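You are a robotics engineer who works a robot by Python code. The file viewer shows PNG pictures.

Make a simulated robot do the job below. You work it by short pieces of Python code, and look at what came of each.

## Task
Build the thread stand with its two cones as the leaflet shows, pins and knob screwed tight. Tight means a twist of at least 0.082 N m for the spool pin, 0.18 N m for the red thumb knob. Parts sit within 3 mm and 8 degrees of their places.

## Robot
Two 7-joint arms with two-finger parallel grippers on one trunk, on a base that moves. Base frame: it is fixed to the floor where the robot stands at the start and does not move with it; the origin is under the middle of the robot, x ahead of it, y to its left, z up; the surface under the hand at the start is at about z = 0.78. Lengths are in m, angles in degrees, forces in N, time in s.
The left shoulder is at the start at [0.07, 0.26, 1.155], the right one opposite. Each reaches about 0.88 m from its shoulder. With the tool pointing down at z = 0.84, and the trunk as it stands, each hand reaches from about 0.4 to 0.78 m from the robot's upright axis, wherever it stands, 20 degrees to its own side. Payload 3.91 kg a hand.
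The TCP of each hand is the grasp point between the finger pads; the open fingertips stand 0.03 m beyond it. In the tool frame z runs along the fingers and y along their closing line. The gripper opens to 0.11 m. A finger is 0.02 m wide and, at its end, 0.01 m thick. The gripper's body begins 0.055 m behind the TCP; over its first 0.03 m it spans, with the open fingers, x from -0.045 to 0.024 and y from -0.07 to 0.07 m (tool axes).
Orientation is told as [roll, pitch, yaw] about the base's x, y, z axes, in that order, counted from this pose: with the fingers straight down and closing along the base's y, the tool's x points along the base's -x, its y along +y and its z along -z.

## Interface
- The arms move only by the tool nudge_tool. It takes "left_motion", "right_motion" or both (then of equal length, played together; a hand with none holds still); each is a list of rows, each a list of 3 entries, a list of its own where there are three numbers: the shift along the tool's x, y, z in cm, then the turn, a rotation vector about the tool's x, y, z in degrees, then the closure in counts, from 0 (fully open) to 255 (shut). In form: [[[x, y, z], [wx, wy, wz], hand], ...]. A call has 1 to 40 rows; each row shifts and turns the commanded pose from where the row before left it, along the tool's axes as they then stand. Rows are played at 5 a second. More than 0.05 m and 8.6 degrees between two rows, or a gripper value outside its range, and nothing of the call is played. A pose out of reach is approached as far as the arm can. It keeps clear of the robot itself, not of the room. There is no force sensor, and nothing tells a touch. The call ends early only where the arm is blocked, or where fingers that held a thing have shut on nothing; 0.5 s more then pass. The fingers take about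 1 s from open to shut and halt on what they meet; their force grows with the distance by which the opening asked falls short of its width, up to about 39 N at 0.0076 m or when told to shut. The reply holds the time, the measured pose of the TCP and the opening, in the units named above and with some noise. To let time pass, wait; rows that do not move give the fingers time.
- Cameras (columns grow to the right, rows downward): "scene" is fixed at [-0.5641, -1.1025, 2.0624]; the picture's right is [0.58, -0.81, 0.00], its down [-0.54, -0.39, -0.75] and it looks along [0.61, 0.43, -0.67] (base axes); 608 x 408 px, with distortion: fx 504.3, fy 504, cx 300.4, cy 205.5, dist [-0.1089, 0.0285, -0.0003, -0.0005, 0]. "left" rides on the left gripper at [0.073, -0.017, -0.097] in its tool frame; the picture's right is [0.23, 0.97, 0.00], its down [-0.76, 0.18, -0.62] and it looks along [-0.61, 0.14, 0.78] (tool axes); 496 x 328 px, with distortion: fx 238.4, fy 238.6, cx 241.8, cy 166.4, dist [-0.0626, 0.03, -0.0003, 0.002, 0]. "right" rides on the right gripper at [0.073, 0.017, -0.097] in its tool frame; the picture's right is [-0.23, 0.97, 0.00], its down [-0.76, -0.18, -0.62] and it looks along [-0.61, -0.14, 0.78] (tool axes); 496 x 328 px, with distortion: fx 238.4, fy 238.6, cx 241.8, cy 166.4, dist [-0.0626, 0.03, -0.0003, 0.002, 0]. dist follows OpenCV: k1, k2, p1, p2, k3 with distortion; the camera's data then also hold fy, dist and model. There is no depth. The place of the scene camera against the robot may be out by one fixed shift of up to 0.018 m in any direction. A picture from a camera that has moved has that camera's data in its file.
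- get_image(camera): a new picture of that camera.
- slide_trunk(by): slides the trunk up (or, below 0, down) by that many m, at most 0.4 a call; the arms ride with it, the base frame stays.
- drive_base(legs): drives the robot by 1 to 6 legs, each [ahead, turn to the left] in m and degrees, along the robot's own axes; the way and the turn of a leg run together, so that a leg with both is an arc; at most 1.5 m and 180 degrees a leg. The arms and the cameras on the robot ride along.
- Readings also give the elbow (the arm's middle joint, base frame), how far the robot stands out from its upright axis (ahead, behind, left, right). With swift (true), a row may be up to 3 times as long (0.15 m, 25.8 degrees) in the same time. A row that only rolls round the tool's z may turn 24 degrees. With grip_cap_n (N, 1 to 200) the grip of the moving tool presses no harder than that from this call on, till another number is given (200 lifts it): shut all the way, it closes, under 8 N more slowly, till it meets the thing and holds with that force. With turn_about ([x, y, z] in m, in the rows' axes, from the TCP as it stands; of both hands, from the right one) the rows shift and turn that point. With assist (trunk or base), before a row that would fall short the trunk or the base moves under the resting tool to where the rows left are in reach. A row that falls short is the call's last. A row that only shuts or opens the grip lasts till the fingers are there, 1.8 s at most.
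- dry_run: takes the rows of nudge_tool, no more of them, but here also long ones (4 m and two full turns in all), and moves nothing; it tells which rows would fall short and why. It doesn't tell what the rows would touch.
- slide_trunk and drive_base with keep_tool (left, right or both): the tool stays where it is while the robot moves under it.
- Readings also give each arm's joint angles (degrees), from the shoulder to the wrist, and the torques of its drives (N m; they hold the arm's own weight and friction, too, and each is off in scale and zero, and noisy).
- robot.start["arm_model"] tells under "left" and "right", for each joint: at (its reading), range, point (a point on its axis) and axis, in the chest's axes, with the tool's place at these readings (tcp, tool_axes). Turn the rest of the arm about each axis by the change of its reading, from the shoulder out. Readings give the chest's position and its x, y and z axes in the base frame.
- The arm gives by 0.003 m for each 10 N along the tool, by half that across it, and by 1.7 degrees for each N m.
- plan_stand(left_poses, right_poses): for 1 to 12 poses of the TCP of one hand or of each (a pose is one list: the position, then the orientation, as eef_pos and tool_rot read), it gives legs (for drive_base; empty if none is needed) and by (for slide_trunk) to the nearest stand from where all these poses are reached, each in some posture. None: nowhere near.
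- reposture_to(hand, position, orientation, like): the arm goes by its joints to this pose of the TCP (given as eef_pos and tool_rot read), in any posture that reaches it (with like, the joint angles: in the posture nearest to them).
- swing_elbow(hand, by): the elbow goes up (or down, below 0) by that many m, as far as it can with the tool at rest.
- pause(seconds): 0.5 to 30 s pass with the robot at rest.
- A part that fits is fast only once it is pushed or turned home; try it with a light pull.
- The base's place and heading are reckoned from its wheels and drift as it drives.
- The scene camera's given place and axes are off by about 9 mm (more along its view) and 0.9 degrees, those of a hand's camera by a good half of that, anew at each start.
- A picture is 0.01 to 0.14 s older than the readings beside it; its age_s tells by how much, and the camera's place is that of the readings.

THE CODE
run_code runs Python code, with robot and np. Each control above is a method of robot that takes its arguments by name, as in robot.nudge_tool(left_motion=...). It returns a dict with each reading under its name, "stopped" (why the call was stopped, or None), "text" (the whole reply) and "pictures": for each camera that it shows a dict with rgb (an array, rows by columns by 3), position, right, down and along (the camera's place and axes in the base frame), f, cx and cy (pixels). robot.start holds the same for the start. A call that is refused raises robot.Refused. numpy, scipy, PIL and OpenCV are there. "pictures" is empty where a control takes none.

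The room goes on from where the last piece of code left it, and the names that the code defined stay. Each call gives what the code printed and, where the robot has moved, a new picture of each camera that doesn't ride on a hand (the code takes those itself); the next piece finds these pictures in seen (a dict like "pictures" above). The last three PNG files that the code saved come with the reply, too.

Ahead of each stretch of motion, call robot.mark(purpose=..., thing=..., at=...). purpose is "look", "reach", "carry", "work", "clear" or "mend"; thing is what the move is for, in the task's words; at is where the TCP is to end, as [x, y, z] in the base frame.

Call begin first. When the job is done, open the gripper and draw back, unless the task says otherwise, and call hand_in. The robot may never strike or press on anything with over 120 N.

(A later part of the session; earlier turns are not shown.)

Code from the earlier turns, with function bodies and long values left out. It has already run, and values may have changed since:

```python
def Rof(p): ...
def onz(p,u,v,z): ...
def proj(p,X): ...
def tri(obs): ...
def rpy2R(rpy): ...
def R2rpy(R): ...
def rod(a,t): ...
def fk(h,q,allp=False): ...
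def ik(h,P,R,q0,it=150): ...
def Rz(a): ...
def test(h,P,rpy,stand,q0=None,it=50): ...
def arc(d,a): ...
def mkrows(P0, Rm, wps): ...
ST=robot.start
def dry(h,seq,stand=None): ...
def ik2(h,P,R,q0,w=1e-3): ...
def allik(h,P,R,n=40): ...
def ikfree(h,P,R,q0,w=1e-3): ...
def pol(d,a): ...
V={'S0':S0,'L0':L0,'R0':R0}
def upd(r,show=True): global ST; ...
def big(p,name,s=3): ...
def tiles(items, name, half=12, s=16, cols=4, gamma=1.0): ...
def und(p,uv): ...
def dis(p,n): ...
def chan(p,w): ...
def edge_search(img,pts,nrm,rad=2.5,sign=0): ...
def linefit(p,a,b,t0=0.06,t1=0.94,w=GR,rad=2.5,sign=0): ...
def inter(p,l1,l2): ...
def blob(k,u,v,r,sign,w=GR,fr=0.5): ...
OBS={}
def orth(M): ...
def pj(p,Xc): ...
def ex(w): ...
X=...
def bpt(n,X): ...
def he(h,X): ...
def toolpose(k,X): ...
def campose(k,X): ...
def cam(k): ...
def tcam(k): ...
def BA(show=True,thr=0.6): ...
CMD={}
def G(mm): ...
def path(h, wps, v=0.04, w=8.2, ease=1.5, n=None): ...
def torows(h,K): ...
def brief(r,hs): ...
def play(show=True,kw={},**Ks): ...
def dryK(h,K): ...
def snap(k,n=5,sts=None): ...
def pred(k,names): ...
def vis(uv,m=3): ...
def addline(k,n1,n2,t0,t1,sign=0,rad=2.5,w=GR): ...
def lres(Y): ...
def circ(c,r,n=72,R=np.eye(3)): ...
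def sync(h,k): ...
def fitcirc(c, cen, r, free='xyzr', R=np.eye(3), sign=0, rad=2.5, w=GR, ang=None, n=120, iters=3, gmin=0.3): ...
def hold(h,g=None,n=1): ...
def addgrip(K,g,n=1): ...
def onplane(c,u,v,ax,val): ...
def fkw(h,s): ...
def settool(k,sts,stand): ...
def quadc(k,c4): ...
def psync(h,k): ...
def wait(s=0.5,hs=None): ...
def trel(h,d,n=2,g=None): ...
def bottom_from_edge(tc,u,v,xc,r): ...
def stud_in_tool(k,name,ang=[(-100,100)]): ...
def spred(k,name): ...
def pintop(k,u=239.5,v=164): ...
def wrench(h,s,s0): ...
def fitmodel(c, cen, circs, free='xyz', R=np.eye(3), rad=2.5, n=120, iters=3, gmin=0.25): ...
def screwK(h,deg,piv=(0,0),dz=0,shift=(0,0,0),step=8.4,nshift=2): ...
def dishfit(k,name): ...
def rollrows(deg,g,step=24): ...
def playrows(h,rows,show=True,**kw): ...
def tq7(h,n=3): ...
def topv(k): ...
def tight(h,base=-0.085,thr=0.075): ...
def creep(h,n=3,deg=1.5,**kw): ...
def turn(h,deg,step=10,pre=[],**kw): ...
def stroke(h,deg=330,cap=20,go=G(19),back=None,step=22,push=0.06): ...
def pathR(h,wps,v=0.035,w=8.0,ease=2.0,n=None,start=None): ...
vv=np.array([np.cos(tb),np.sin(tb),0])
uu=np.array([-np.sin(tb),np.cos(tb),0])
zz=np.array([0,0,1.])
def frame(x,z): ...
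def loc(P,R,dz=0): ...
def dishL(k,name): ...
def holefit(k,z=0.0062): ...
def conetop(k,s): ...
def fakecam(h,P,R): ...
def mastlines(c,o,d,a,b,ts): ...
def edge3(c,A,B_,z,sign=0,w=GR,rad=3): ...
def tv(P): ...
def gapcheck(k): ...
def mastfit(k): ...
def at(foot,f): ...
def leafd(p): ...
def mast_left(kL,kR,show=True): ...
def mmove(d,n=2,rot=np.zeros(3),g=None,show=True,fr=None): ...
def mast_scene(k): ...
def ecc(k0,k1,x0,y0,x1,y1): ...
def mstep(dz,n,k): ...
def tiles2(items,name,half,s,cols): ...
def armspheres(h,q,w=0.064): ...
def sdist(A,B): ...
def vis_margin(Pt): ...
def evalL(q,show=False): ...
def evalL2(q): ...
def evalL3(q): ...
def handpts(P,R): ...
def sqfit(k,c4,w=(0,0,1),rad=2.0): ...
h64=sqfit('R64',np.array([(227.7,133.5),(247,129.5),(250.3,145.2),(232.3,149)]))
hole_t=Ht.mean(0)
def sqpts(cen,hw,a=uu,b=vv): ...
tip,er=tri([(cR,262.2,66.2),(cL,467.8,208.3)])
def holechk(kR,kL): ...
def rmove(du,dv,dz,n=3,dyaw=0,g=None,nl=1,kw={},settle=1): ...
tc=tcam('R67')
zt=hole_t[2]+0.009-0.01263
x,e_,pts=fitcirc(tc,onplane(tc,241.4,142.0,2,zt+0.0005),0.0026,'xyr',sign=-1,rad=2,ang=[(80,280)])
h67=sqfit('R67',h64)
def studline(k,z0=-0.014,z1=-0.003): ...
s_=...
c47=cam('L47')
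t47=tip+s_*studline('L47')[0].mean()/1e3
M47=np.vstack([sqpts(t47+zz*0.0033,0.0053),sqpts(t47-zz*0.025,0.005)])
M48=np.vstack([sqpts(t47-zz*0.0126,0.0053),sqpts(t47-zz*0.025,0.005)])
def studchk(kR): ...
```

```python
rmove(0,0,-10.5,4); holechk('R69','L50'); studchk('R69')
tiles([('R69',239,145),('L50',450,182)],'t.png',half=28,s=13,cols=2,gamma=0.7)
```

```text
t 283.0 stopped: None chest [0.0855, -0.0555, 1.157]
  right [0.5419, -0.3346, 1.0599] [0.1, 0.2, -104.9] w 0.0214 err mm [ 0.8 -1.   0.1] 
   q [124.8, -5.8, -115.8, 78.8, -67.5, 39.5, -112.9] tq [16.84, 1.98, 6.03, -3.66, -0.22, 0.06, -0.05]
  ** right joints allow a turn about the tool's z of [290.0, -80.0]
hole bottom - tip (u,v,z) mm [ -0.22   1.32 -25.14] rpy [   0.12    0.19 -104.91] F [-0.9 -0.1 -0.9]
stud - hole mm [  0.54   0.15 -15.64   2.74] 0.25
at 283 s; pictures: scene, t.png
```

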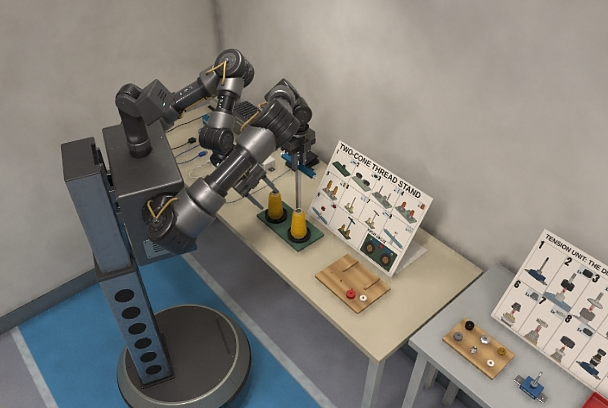

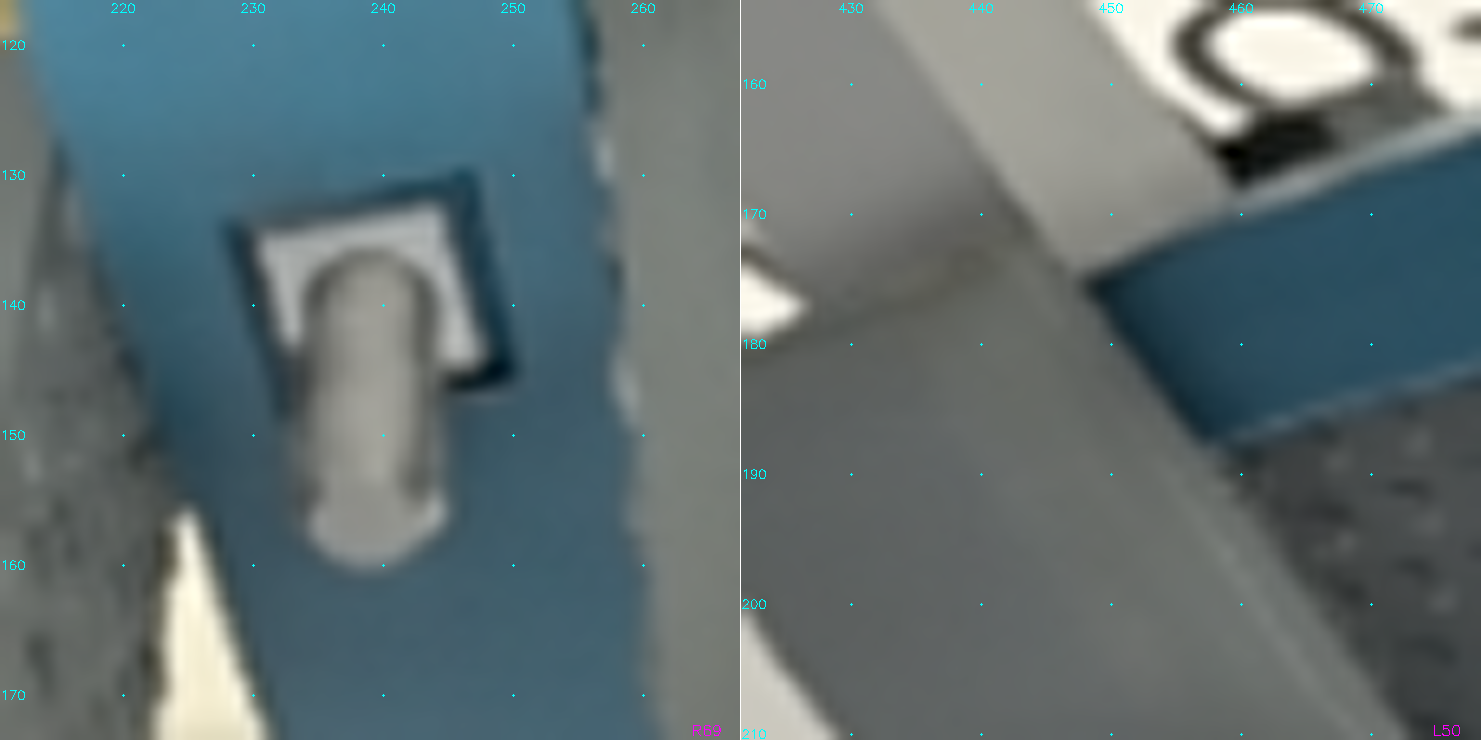

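```python
robot.mark(purpose="work",thing="blue arm",at=[float(tip[0]),float(tip[1]),1.059])
rmove(0,0,-4,2); holechk('R70','L51'); studchk('R70')
tiles([('R70',239,145),('L51',450,182)],'t.png',half=28,s=13,cols=2,gamma=0.7)
print([ (k,np.round(v,1)) for k,v in OBS['wa'].items()] if 'wa' in OBS else list(OBS)[:5])
```

```text
t 283.7 stopped: None chest [0.0863, -0.054, 1.1562]
  right [0.5414, -0.3342, 1.0598] [0.2, 0.2, -105.0] w 0.0214 err mm [ 0.3 -0.6  4. ] 
   q [124.7, -5.8, -115.8, 78.8, -67.5, 39.4, -112.8] tq [13.57, 1.54, 5.0, -1.31, -0.21, 0.03, -0.03]
  ** right joints allow a turn about the tool's z of [290.0, -80.0]
hole bottom - tip (u,v,z) mm [  0.21   0.84 -25.25] rpy [   0.17    0.17 -104.94] F [-1.8 -2.7 -7.3]
stud - hole mm [  0.81   0.17 -15.75   2.88] 0.2
[('dA', 'L1'), ('dA', 'L2'), ('dB', 'L1'), ('dB', 'L2'), ('dB', 'S0')]
at 284 s; pictures: scene, t.png
```

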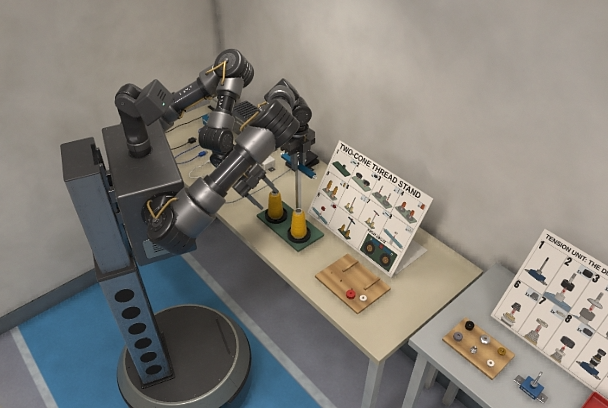

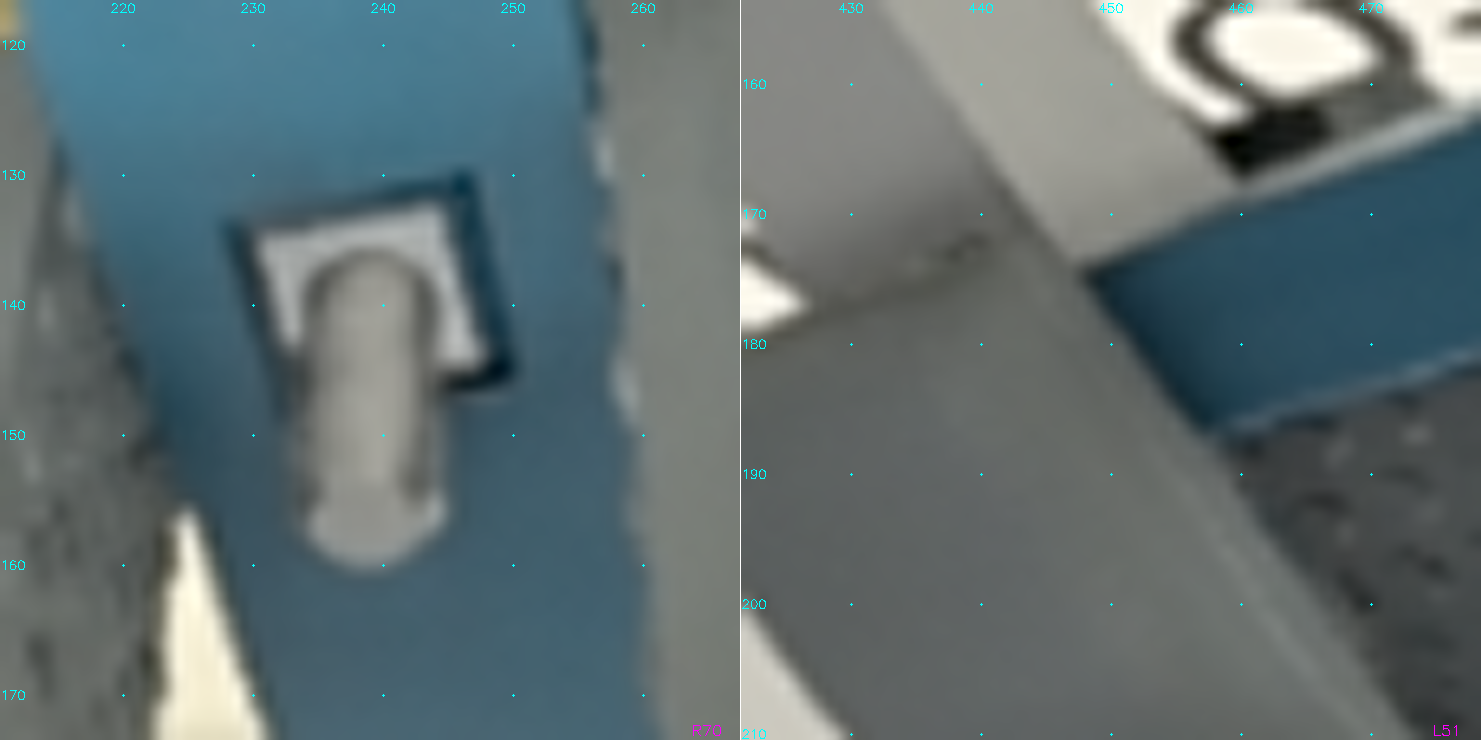

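```python
wa=bpt('wa',X); c_=CMD['right']; Parm=c_['P']+zz*0.004; oarm=c_['o'].copy(); Pk_arm,_=toolpose('R69',X)
K0=np.array([np.r_[Parm,c_['o'],255],np.r_[Parm,c_['o'],G(40)]])
save=dict(c_); CMD['right']=dict(c_,P=Parm,g=G(40))
K1=path('right',[(Parm+zz*0.022-uu*0.025,None,None),(Parm+zz*0.005-uu*0.17-vv*0.025,None,None),(np.r_[wa[:2],0.915]+uu*0.03+vv*0.005,None,None),(np.r_[wa[:2],0.853],-105.14,None)],v=0.038,ease=2)
CMD['right']=save; K=np.vstack([K0,K1]); print(np.round(np.c_[(K[:,:3]-tip)@uu,(K[:,:3]-tip)@vv,K[:,2]],3)); d_=dryK('right',K); print(d_)
if d_.startswith('every'):
    robot.mark(purpose="clear",thing="blue arm",at=[float(a) for a in Parm])
    play(right=K0,show=False)
    robot.mark(purpose="reach",thing="white washer",at=[float(wa[0]),float(wa[1]),0.824])
    play(right=np.vstack([K1,K1[-1:]])); snap('R71'); snap('L52'); big(V['R71'],'r.png',3); big(V['L52'],'l.png',2)
```

```text
[[ 0.001 -0.     1.06 ]
 [ 0.001 -0.     1.06 ]
 [-0.005  0.     1.067]
 [-0.027 -0.     1.082]
 [-0.064 -0.004  1.08 ]
 [-0.101 -0.011  1.076]
 [-0.137 -0.018  1.071]
 [-0.173 -0.026  1.064]
 [-0.208 -0.034  1.053]
 [-0.241 -0.042  1.038]
 [-0.272 -0.051  1.019]
 [-0.302 -0.059  0.997]
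 [-0.33  -0.067  0.974]
 [-0.356 -0.073  0.948]
 [-0.379 -0.079  0.919]
 [-0.398 -0.082  0.888]
 [-0.409 -0.084  0.862]
 [-0.413 -0.084  0.853]]
every row is in reach
t 288.2 stopped: None chest [0.0869, -0.0563, 1.1547]
  right [0.3519, -0.7117, 0.8507] [-0.1, 0.3, -105.5] w 0.0405 err mm [ 0.1 -1.1 -2.3] 
   q [105.2, 40.3, -130.3, 81.6, -61.4, 16.0, -155.8] tq [18.49, -3.24, 7.48, -1.17, -0.2, 0.26, -0.12]
  ** right joints allow a turn about the tool's z of [330.0, -20.0]
at 288 s; pictures: scene, r.png, l.png
```

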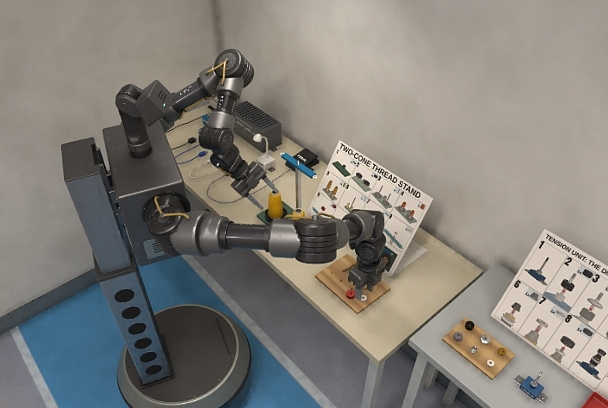

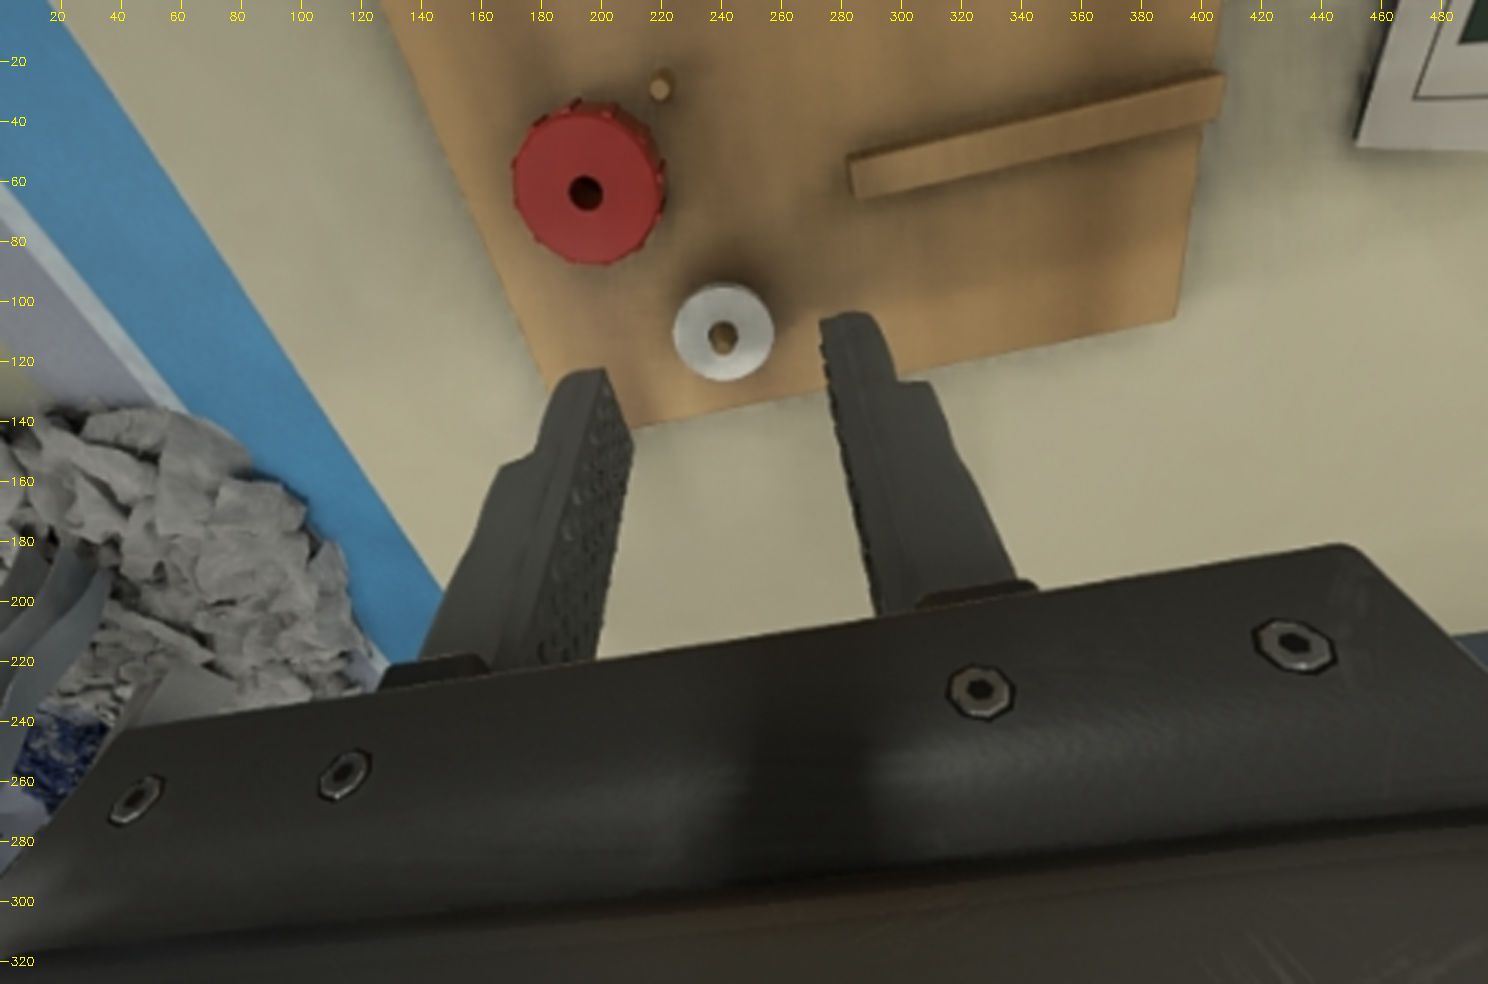

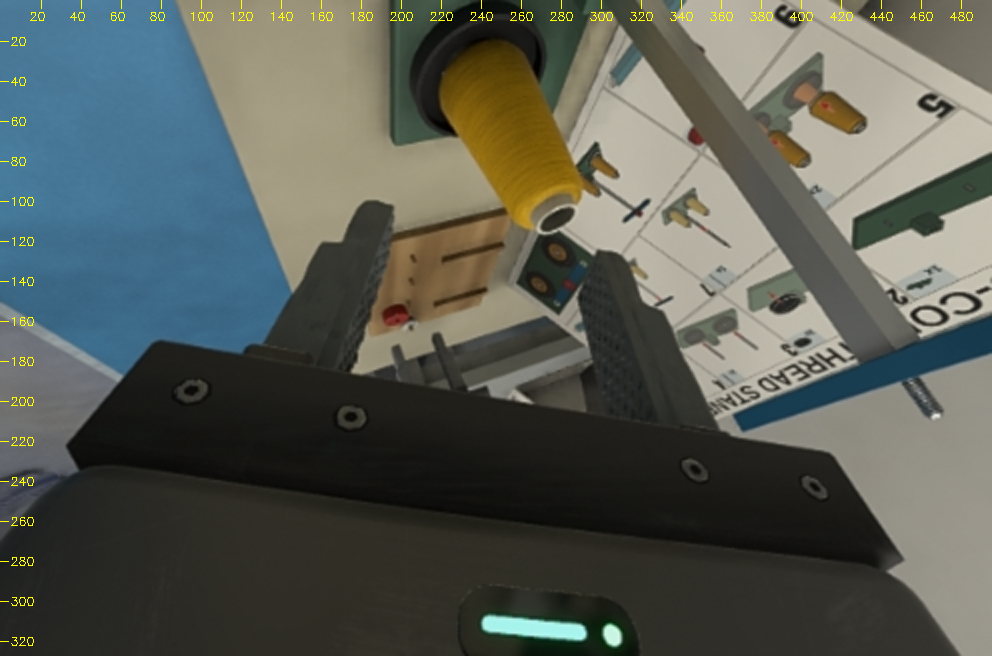

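```python
cR=cam('R71'); knob=bpt('knob',X)
xw,e1,p1=fitcirc(cR,wa,0.0115,'xyr',sign=-1,w=(0,0,1),ang=[(70,290)]); xh,e2,p2=fitcirc(cR,xw[:3],0.0034,'xyr',sign=1,w=(0,0,1),ang=[(-110,110)],rad=1.5)
xk,e3,p3=fitcirc(cR,knob,0.0034,'xyr',sign=1,w=(1,0,0)); xo,e4,p4=fitcirc(cR,xk[:3],0.016,'xyr',sign=1,w=(0,1,0),ang=[(100,300)])
print(xw,e1,xh,e2); print(xk,e3,xo,e4)
P,R=toolpose('R71',X); print(P,R.T@(xw[:3]-P))
print([(k,np.round(v,1)) for k,v in OBS.items() if k[0] in ('wa','knob')])
c64=cam('R64'); xk2,e5,p5=fitcirc(c64,knob,0.0034,'xyr',sign=1,w=(1,0,0)); print(xk2)
print(tri([(cR,*proj(cR,xk[:3])[0]),(c64,*proj(c64,xk2[:3])[0])]))
c63=cam('R63'); xw2,e6,p6=fitcirc(c63,wa,xw[3],'xy',sign=-1,w=(0,0,1),ang=[(-110,10)]); print(xw2)
print(tri([(cR,*proj(cR,xw[:3])[0]),(c63,*proj(c63,xw2[:3])[0])]))
tiles([('R71',240,110,np.vstack([p1,p2])),('R71',195,61,np.vstack([p3,p4])),('R63',202,189,p6),('R64',150,197,p5)],'t.png',half=30,s=11,cols=2)
```

```text
[ 0.3515 -0.7107  0.7986  0.0112] 0.10355204765819075 [ 0.3509 -0.7111  0.7986  0.0038] 0.2542016830328521
[ 0.3436 -0.6704  0.8033  0.0032] 0.002641536266727885 [ 0.3438 -0.6703  0.8033  0.0142] 0.23102304057516282
[ 0.3512 -0.7111  0.8519] [0.0002 0.0003 0.0533]
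[(('knob', 'L1'), array([ 52.2, 136.9])), (('knob', 'L2'), array([ 89.3, 105.5])), (('knob', 'R0'), array([134.2,  44.5])), (('knob', 'R1'), array([331. , 119.5])), (('knob', 'S0'), array([350.3, 292.6])), (('knob', 'R3'), array([274.5, 128.1])), (('knob', 'R5'), array([245.8, 184.2])), (('knob', 'R31'), array([335.5,  76.5])), (('wa', 'R5'), array([266.8, 201. ])), (('wa', 'R3'), array([288.8, 144. ])), (('wa', 'R0'), array([114.9,  56.2])), (('wa', 'R31'), array([383.8,  11.8])), (('wa', 'R1'), array([314.5, 134.7]))]
[ 0.3439 -0.6696  0.8033  0.0031]
(array([ 0.3432, -0.6703,  0.8025]), [array([-0.3, -0.1]), array([0.3, 0.1])])
[ 0.3515 -0.7102  0.7986  0.0112]
(array([ 0.3513, -0.7107,  0.7983]), [array([-0.3, -0.2]), array([0.2, 0.1])])
at 288 s; pictures: t.png
```

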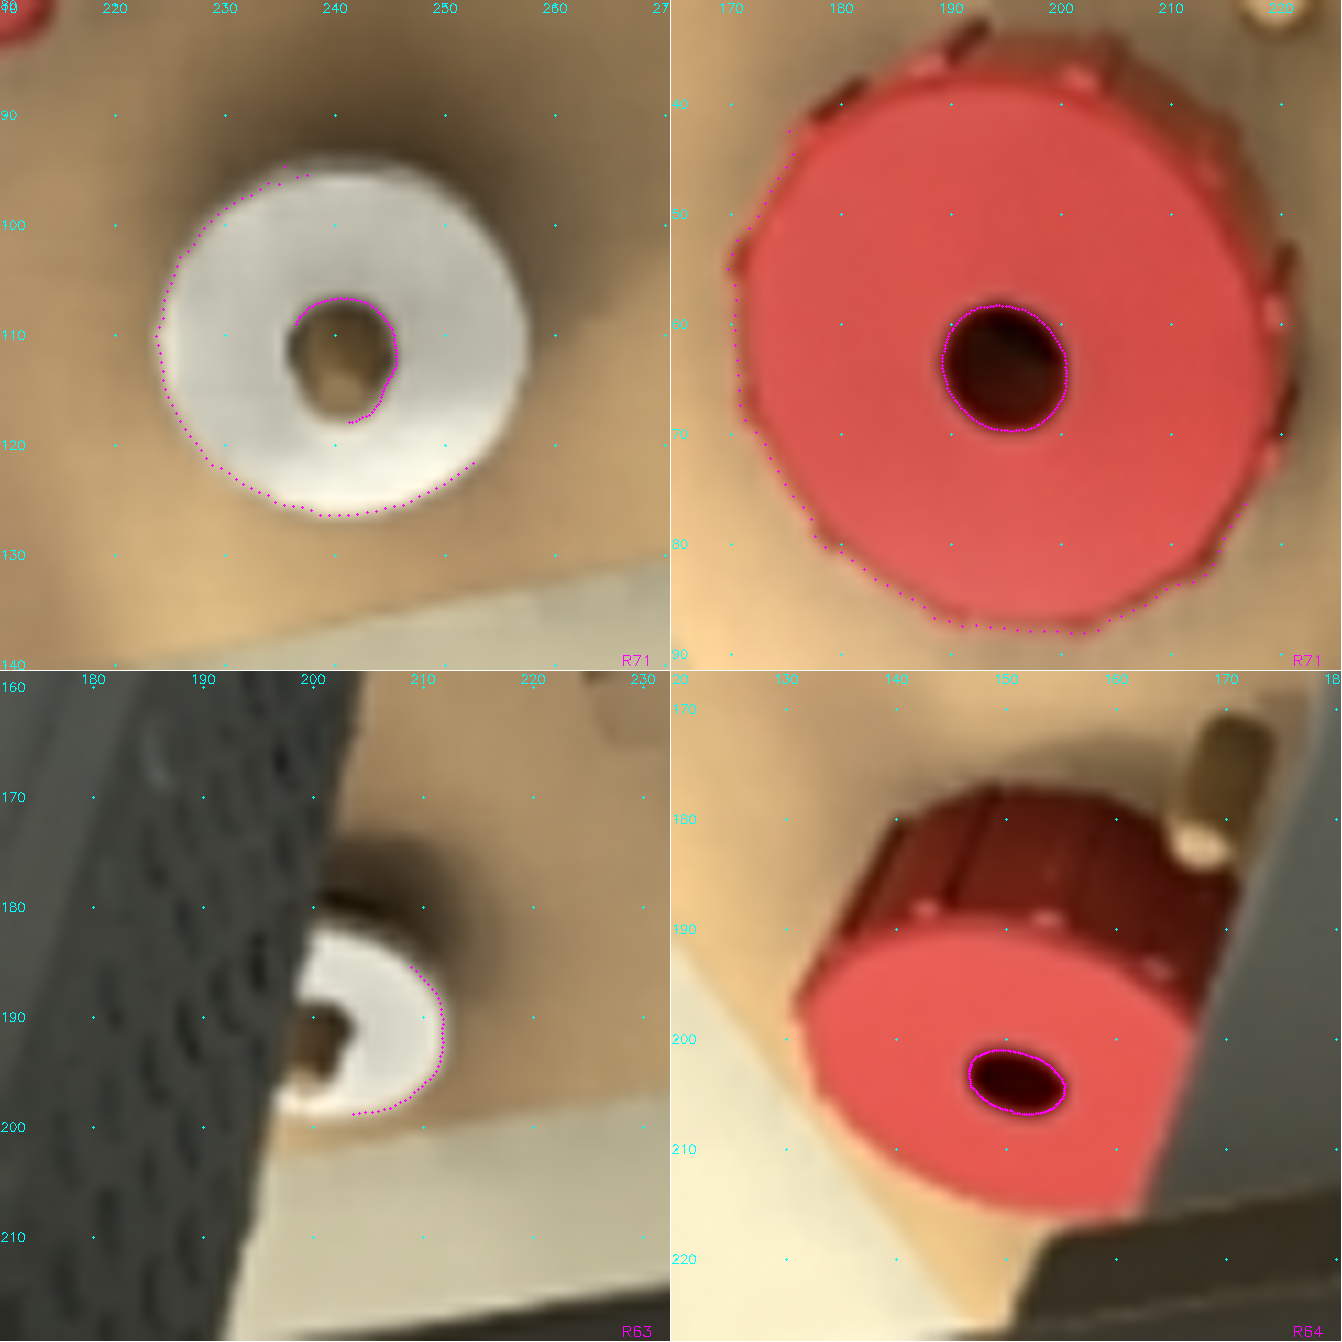

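```python
K=path('right',[(np.r_[wa[:2],0.824]+[-0.0002,-0.0003,0],-105.0,G(34))],v=0.016); K=np.vstack([K,K[-1:]]); K=addgrip(K,255)
play(right=K,kw=dict(grip_cap_n=14)); snap('R72')
P,R=toolpose('R72',X); tc=tcam('R72'); zt=P[2]-0.7984; print(P,zt)
xw,e1,p1=fitcirc(tc,np.array([0,0,zt]),0.011,'xyr',sign=-1,w=(0,0,1),ang=[(110,250)]); print(xw,e1)
tiles([('R72',239,130,p1)],'t.png',half=36,s=12,cols=1)
```

```text
t 291.1 stopped: None chest [0.0869, -0.0563, 1.1547]
  right [0.3519, -0.7096, 0.8224] [0.2, 0.2, -105.0] w 0.0204 err mm [ 0.3  1.3 -1.6] 
   q [101.7, 40.0, -130.3, 80.5, -58.6, 14.0, -156.2] tq [19.2, -2.12, 7.59, -0.84, -0.31, 0.19, -0.12]
  ** right joints allow a turn about the tool's z of [340.0, -20.0]
[ 0.3517 -0.7099  0.823 ] 0.024550822743648837
[-0.0013 -0.0004  0.0246  0.0112] 0.08451385973091945
at 291 s; pictures: scene, t.png
```

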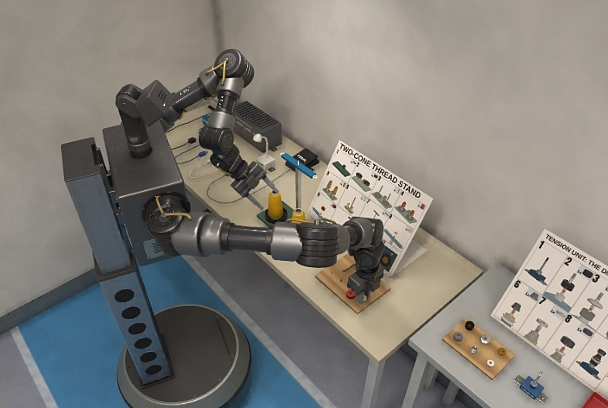

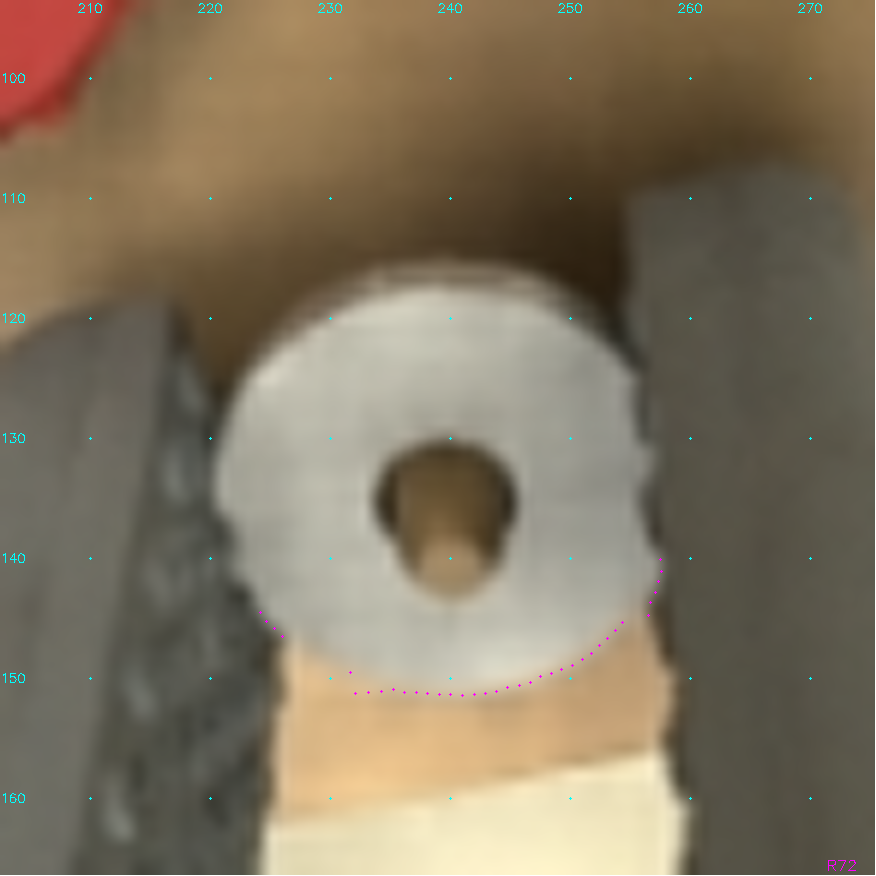

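```python
wash_t=xw[:3].copy(); print([studline(k,-0.011,-0.003)[0].mean().round(2) for k in ('L45','L47','L52')], ecc('L45','L52',380,90,430,150), ecc('L45','L52',190,10,290,110))
P,R=toolpose('R69',X); tip2=P+R@hole_t; tip2[2]=tip[2]; print((tip2-tip)@uu,(tip2-tip)@vv)
tipR=tip+vv*0.0012+uu*0.0002
Rt=rpy2R([0,0,-105]); Pt=tipR+zz*0.0052-Rt@(wash_t+[0,0,0.002])-np.array([0.0015,0.0008,0])
c_=CMD['right']
K=path('right',[(c_['P']+zz*0.022,None,None),(np.r_[wa[:2],0.92]+uu*0.03+vv*0.005,None,None),(Pt-zz*0.008-uu*0.17-vv*0.025,None,None),(Pt+zz*0.01-uu*0.04,None,None),(Pt,None,None)],v=0.036,ease=2.5)
print(np.round(np.c_[(K[:,:3]-tip)@uu,(K[:,:3]-tip)@vv,K[:,2]],3)); d_=dryK('right',K); print(d_)
if d_.startswith('every'):
    robot.mark(purpose="carry",thing="white washer",at=[float(Pt[0]),float(Pt[1]),1.073])
    play(right=np.vstack([K,K[-1:]])); snap('R73'); snap('L53'); free=dict(ST)
    P,R=toolpose('R73',X); wb=P+R@(wash_t+[0,0,0.002]); d=wb-tipR; print(np.array([d@uu,d@vv,d[2]])*1e3)
    tiles([('R73',239,130,proj(cam('R73'),circ(tipR,0.0028,16))),('L53',466,205,proj(cam('L53'),circ(wb,0.0112,24)))],'t.png',half=28,s=13,cols=2,gamma=0.8)
```

```text
[np.float64(-0.06), np.float64(-0.09), np.float64(0.2)] [ 0.07 -0.08] [0.13 0.04]
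-0.0002499527728758411 0.001302442731143702
[[-0.413 -0.084  0.831]
 [-0.413 -0.084  0.853]
 [-0.403 -0.083  0.885]
 [-0.385 -0.08   0.916]
 [-0.364 -0.075  0.946]
 [-0.341 -0.07   0.972]
 [-0.316 -0.063  0.997]
 [-0.289 -0.055  1.02 ]
 [-0.261 -0.048  1.04 ]
 [-0.231 -0.04   1.058]
 [-0.199 -0.031  1.073]
 [-0.165 -0.024  1.083]
 [-0.131 -0.015  1.09 ]
 [-0.096 -0.008  1.096]
 [-0.061 -0.002  1.099]
 [-0.027  0.001  1.098]
 [-0.006  0.001  1.092]
 [ 0.     0.     1.09 ]]
every row is in reach
t 295.2 stopped: None chest [0.087, -0.056, 1.155]
  right [0.5424, -0.3343, 1.0898] [0.1, 0.1, -105.0] w 0.0204 err mm [ 1.  -0.1  0. ] 
   q [128.1, -6.7, -116.4, 75.9, -69.2, 44.0, -115.5] tq [17.41, 3.49, 6.31, -4.14, -0.23, 0.09, -0.05]
  ** right joints allow a turn about the tool's z of [290.0, -80.0]
[-1.1833 -0.0725  6.3119]
at 295 s; pictures: scene, t.png
```

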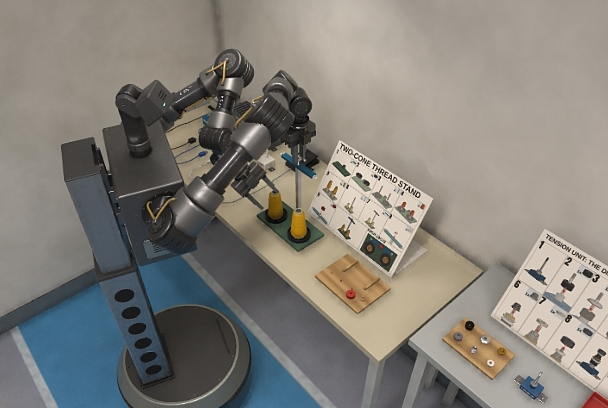

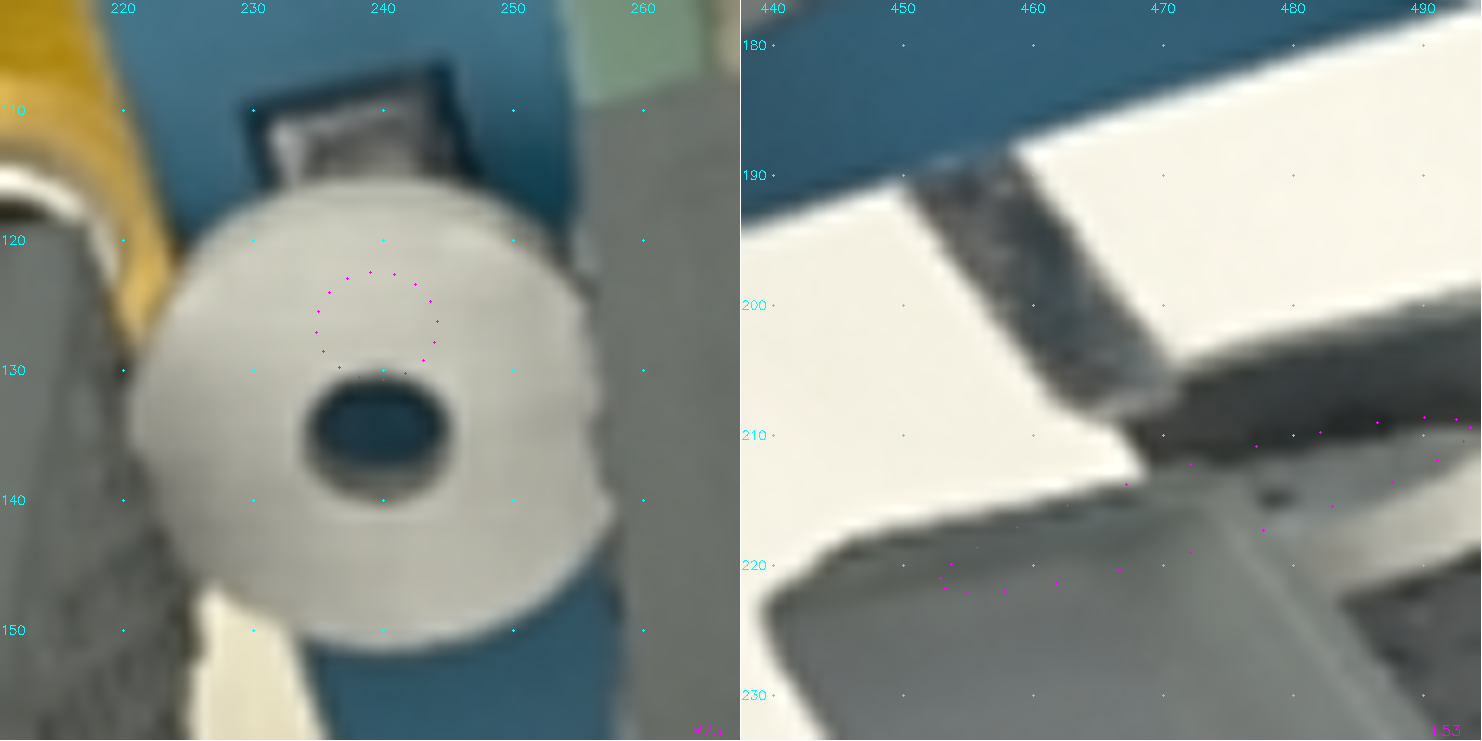

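```python
tc=tcam('R73'); xh,e2,p2=fitcirc(tc,wash_t,0.0034,'xyr',sign=1,rad=1.5,ang=[(-100,100)]); xo,e1,p1=fitcirc(tc,wash_t,0.0112,'xyr',sign=-1,w=(1,0,0),ang=[(130,195)]); print(xh,xo)
xh2,e2,p3=fitcirc(tc,xh[:3],xh[3],'xyr',sign=1,rad=1.0); print(xh2,e2)
zarm=(toolpose('R69',X)[0]+toolpose('R69',X)[1]@hole_t)[2]; print(zarm)
def armhole(kR,show=True):
    # stud axis in the tool frame from the near edge of the square hole and the arm's sides
    P,R=toolpose(kR,X); c_=cam(kR); o=np.r_[tipR[:2],zarm]
    for it in range(2):
        E,_=edge3(c_,o+uu*0.0053-vv*0.004,o+uu*0.0053+vv*0.004,zarm,w=(-1,0,1),rad=2.5,sign=-1); du=((E-o)@uu).mean()-0.0053
        E1,_=edge3(c_,o+uu*0.012-vv*0.011,o+uu*0.05-vv*0.011,zarm,w=(-1,0,1)); E2,_=edge3(c_,o+uu*0.012+vv*0.011,o+uu*0.05+vv*0.011,zarm,w=(-1,0,1))
        o=o+uu*du
    v1=(E1-o)@vv; v2=(E2-o)@vv
    if show: print('du',round((o-tipR)@uu*1e3,2),'edges',np.round(v1*1e3,2),np.round(v2*1e3,2))
    return o,v1,v2
o,v1,v2=armhole('R73'); armhole('R69'); armhole('R70')
cR=cam('R73'); C2=np.array([onz(cR,*p,zarm) for p in [(228.9,109.5),(245.0,106.0)]]); print((C2-tipR)@uu,(C2-tipR)@vv)
P,R=toolpose('R73',X); wc=P+R@xh2[:3]; print('washer',(wc-tipR)@uu,(wc-tipR)@vv)
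tiles([('R73',239,122,np.vstack([p3,proj(cR,sqpts(o,0.0053))]))],'t.png',half=22,s=20,cols=1)
```

```text
[-0.0012 -0.0005  0.0246  0.0034] [-0.0014 -0.0004  0.0246  0.0111]
[-0.0012 -0.0005  0.0246  0.0033] 0.10546612909491063
1.0418633976173775
du -0.34 edges [-11.69 -11.87] [10.38 10.4 ]
du -0.68 edges [-10.85 -11.11] [11.09 11.  ]
du -0.22 edges [-11.31 -11.54] [10.6  10.57]
[0.0051 0.0051] [-0.006   0.0047]
washer -0.0011215646985945015 -0.00012663752152549296
at 295 s; pictures: t.png
```

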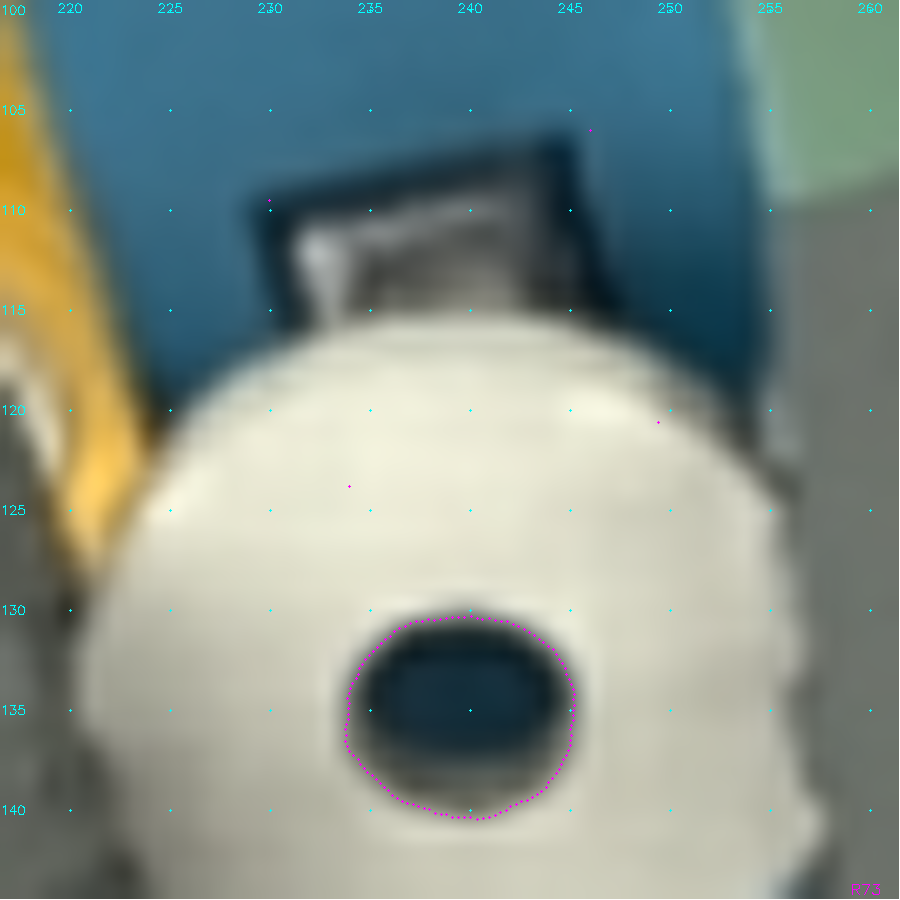

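```python
wash_t=xh2[:3].copy()
def washchk(kR,kL):
    snap(kR); snap(kL); P,R=toolpose(kR,X); wb=P+R@(wash_t+[0,0,0.003]); o,v1,v2=armhole(kR); o=o+vv*(v1[0]+v2[0])/2; o[2]=tip[2]; d=wb-o; F=wrench('right',ST,free)
    print('washer bottom - stud tip',np.round(np.array([d@uu,d@vv,d[2]])*1e3,2),'kin',np.round(np.array([(wb-tipR)@uu,(wb-tipR)@vv])*1e3,2),'F',np.round([F@uu,F@vv,F[2]],1))
    tl=tip+s_*studline('L52',-0.011,-0.003)[0].mean()/1e3
    tiles([(kR,239,130,proj(cam(kR),circ(np.r_[wb[:2],tip[2]-0.0005],0.003,16))),(kL,466,205,proj(cam('L52'),circ(np.r_[tl[:2],wb[2]],0.0111,24)))],'t.png',half=24,s=15,cols=2,gamma=0.8)
rmove(0.6,-0.35,-4.2,2); washchk('R74','L54')
```

```text
t 296.1 stopped: None chest [0.0871, -0.0562, 1.155]
  right [0.5431, -0.3343, 1.0856] [0.1, 0.1, -105.0] w 0.0204 err mm [ 1.8 -0.8  0. ] 
   q [127.6, -6.6, -116.3, 76.3, -69.0, 43.4, -115.1] tq [17.32, 3.31, 6.12, -4.04, -0.18, 0.11, -0.02]
  ** right joints allow a turn about the tool's z of [290.0, -80.0]
du -0.34 edges [-11.29 -11.42] [10.7  10.74]
washer bottom - stud tip [-0.64  0.54  0.73] kin [-0.98  0.24] F [ 0.  -0.  -0.4]
at 296 s; pictures: scene, t.png
```

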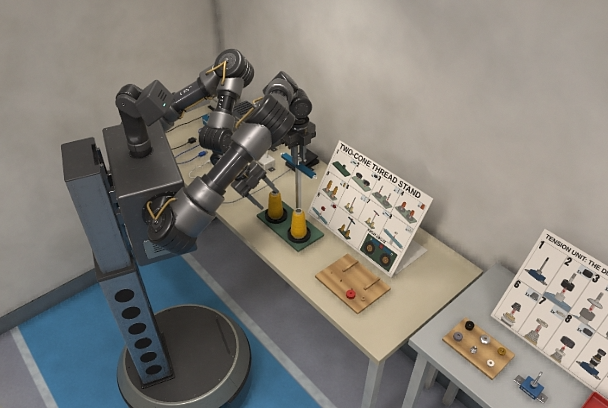

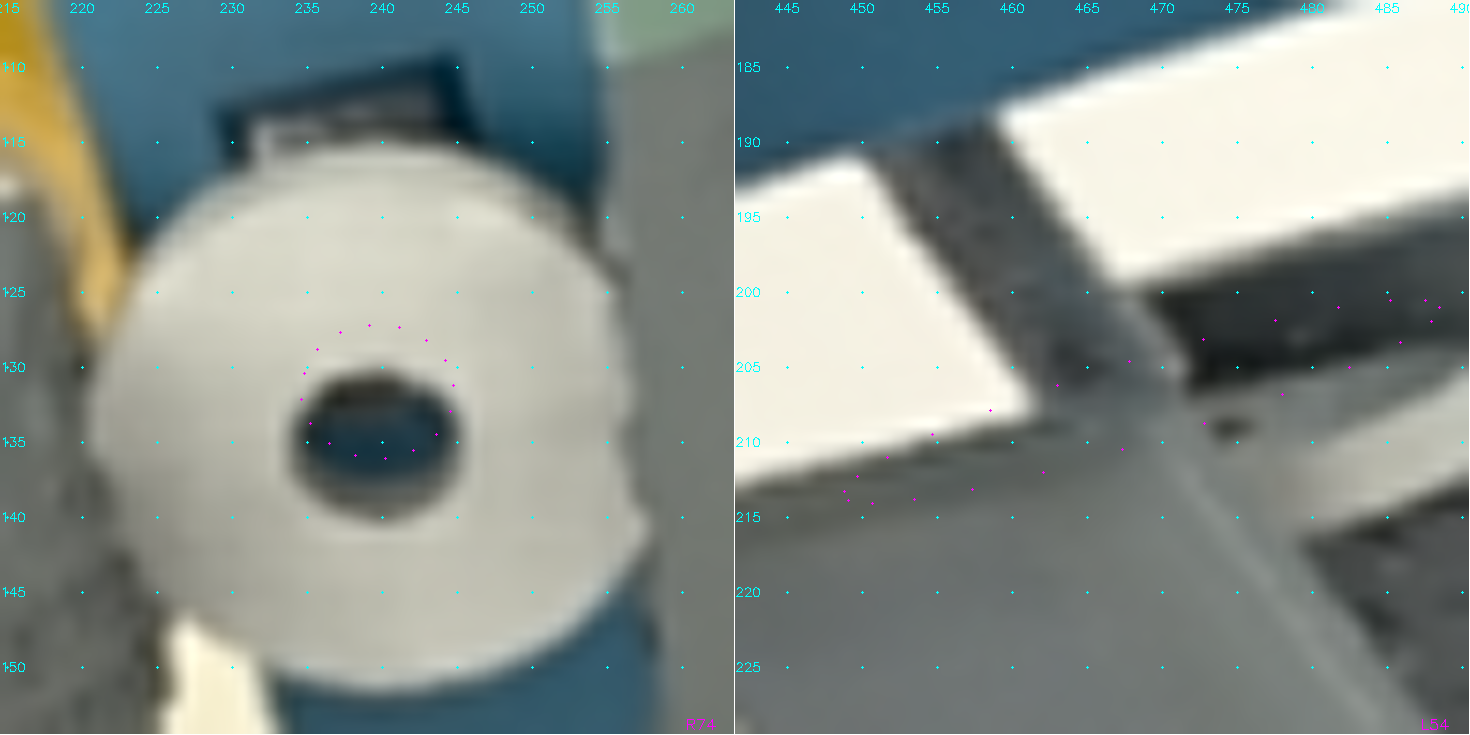

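```python
rmove(0.25,-0.5,-2.6,2); washchk('R75','L55')
```

```text
t 296.9 stopped: None chest [0.0869, -0.0561, 1.155]
  right [0.5424, -0.3336, 1.0822] [0.1, 0.1, -105.0] w 0.0204 err mm [ 1.6 -0.4 -0.8] 
   q [127.2, -6.5, -116.1, 76.7, -68.8, 42.8, -114.7] tq [17.36, 3.19, 6.2, -4.02, -0.22, 0.16, -0.09]
  ** right joints allow a turn about the tool's z of [290.0, -80.0]
du 0.0 edges [-11.37 -11.59] [10.59 10.65]
washer bottom - stud tip [ 0.02 -0.36 -3.03] kin [ 0.03 -0.75] F [ 0.2 -0.3 -0.3]
at 297 s; pictures: scene, t.png
```

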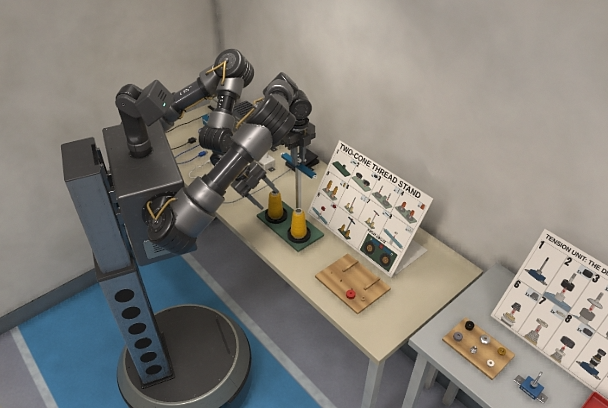

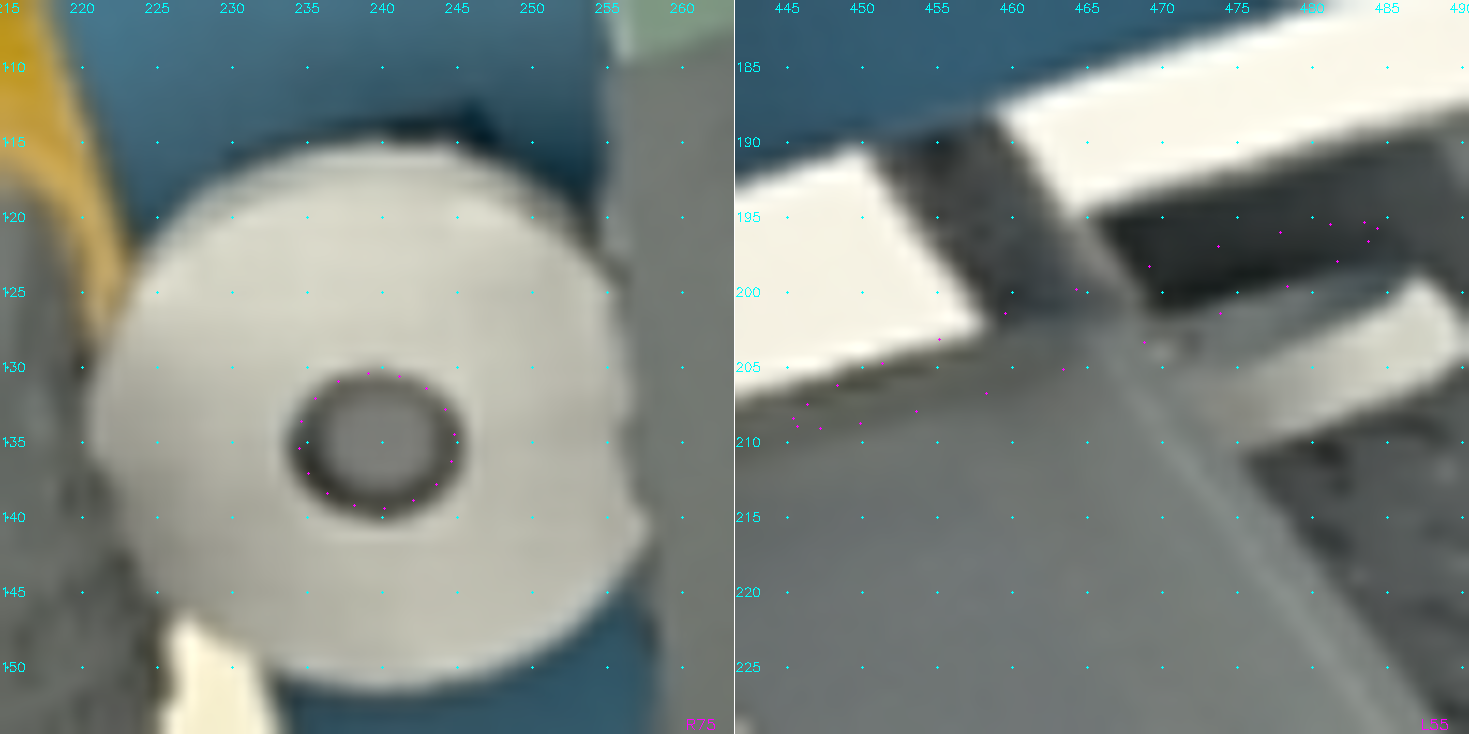

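```python
rmove(0,0,-9.6,3); snap('R76'); snap('L56'); F=wrench('right',ST,free); print(F)
robot.mark(purpose="clear",thing="white washer",at=[float(a) for a in CMD['right']['P']])
play(right=hold('right',G(44))); snap('R77'); snap('L57')
tiles([('R76',239,130),('L56',462,198),('R77',239,130),('L57',462,198)],'t.png',half=28,s=12,cols=2,gamma=0.8)
```

```text
t 297.8 stopped: None chest [0.0869, -0.0561, 1.155]
  right [0.543, -0.3338, 1.0733] [0.1, 0.1, -105.0] w 0.0204 err mm [ 2.2 -0.6 -0.1] 
   q [126.3, -6.2, -115.9, 77.6, -68.4, 41.5, -113.9] tq [17.56, 2.81, 5.91, -3.85, -0.22, 0.16, -0.05]
  ** right joints allow a turn about the tool's z of [290.0, -80.0]
[-0.5687  0.3737 -0.3136]
t 298.6 stopped: None chest [0.087, -0.0561, 1.155]
  right [0.5432, -0.334, 1.0731] [0.1, 0.1, -105.0] w 0.0436 err mm [ 2.4 -0.8 -0.3] 
   q [126.3, -6.2, -115.9, 77.5, -68.4, 41.5, -113.9] tq [17.57, 2.5, 6.09, -4.28, -0.25, 0.21, -0.06]
  ** right joints allow a turn about the tool's z of [290.0, -80.0]
at 299 s; pictures: scene, t.png
```

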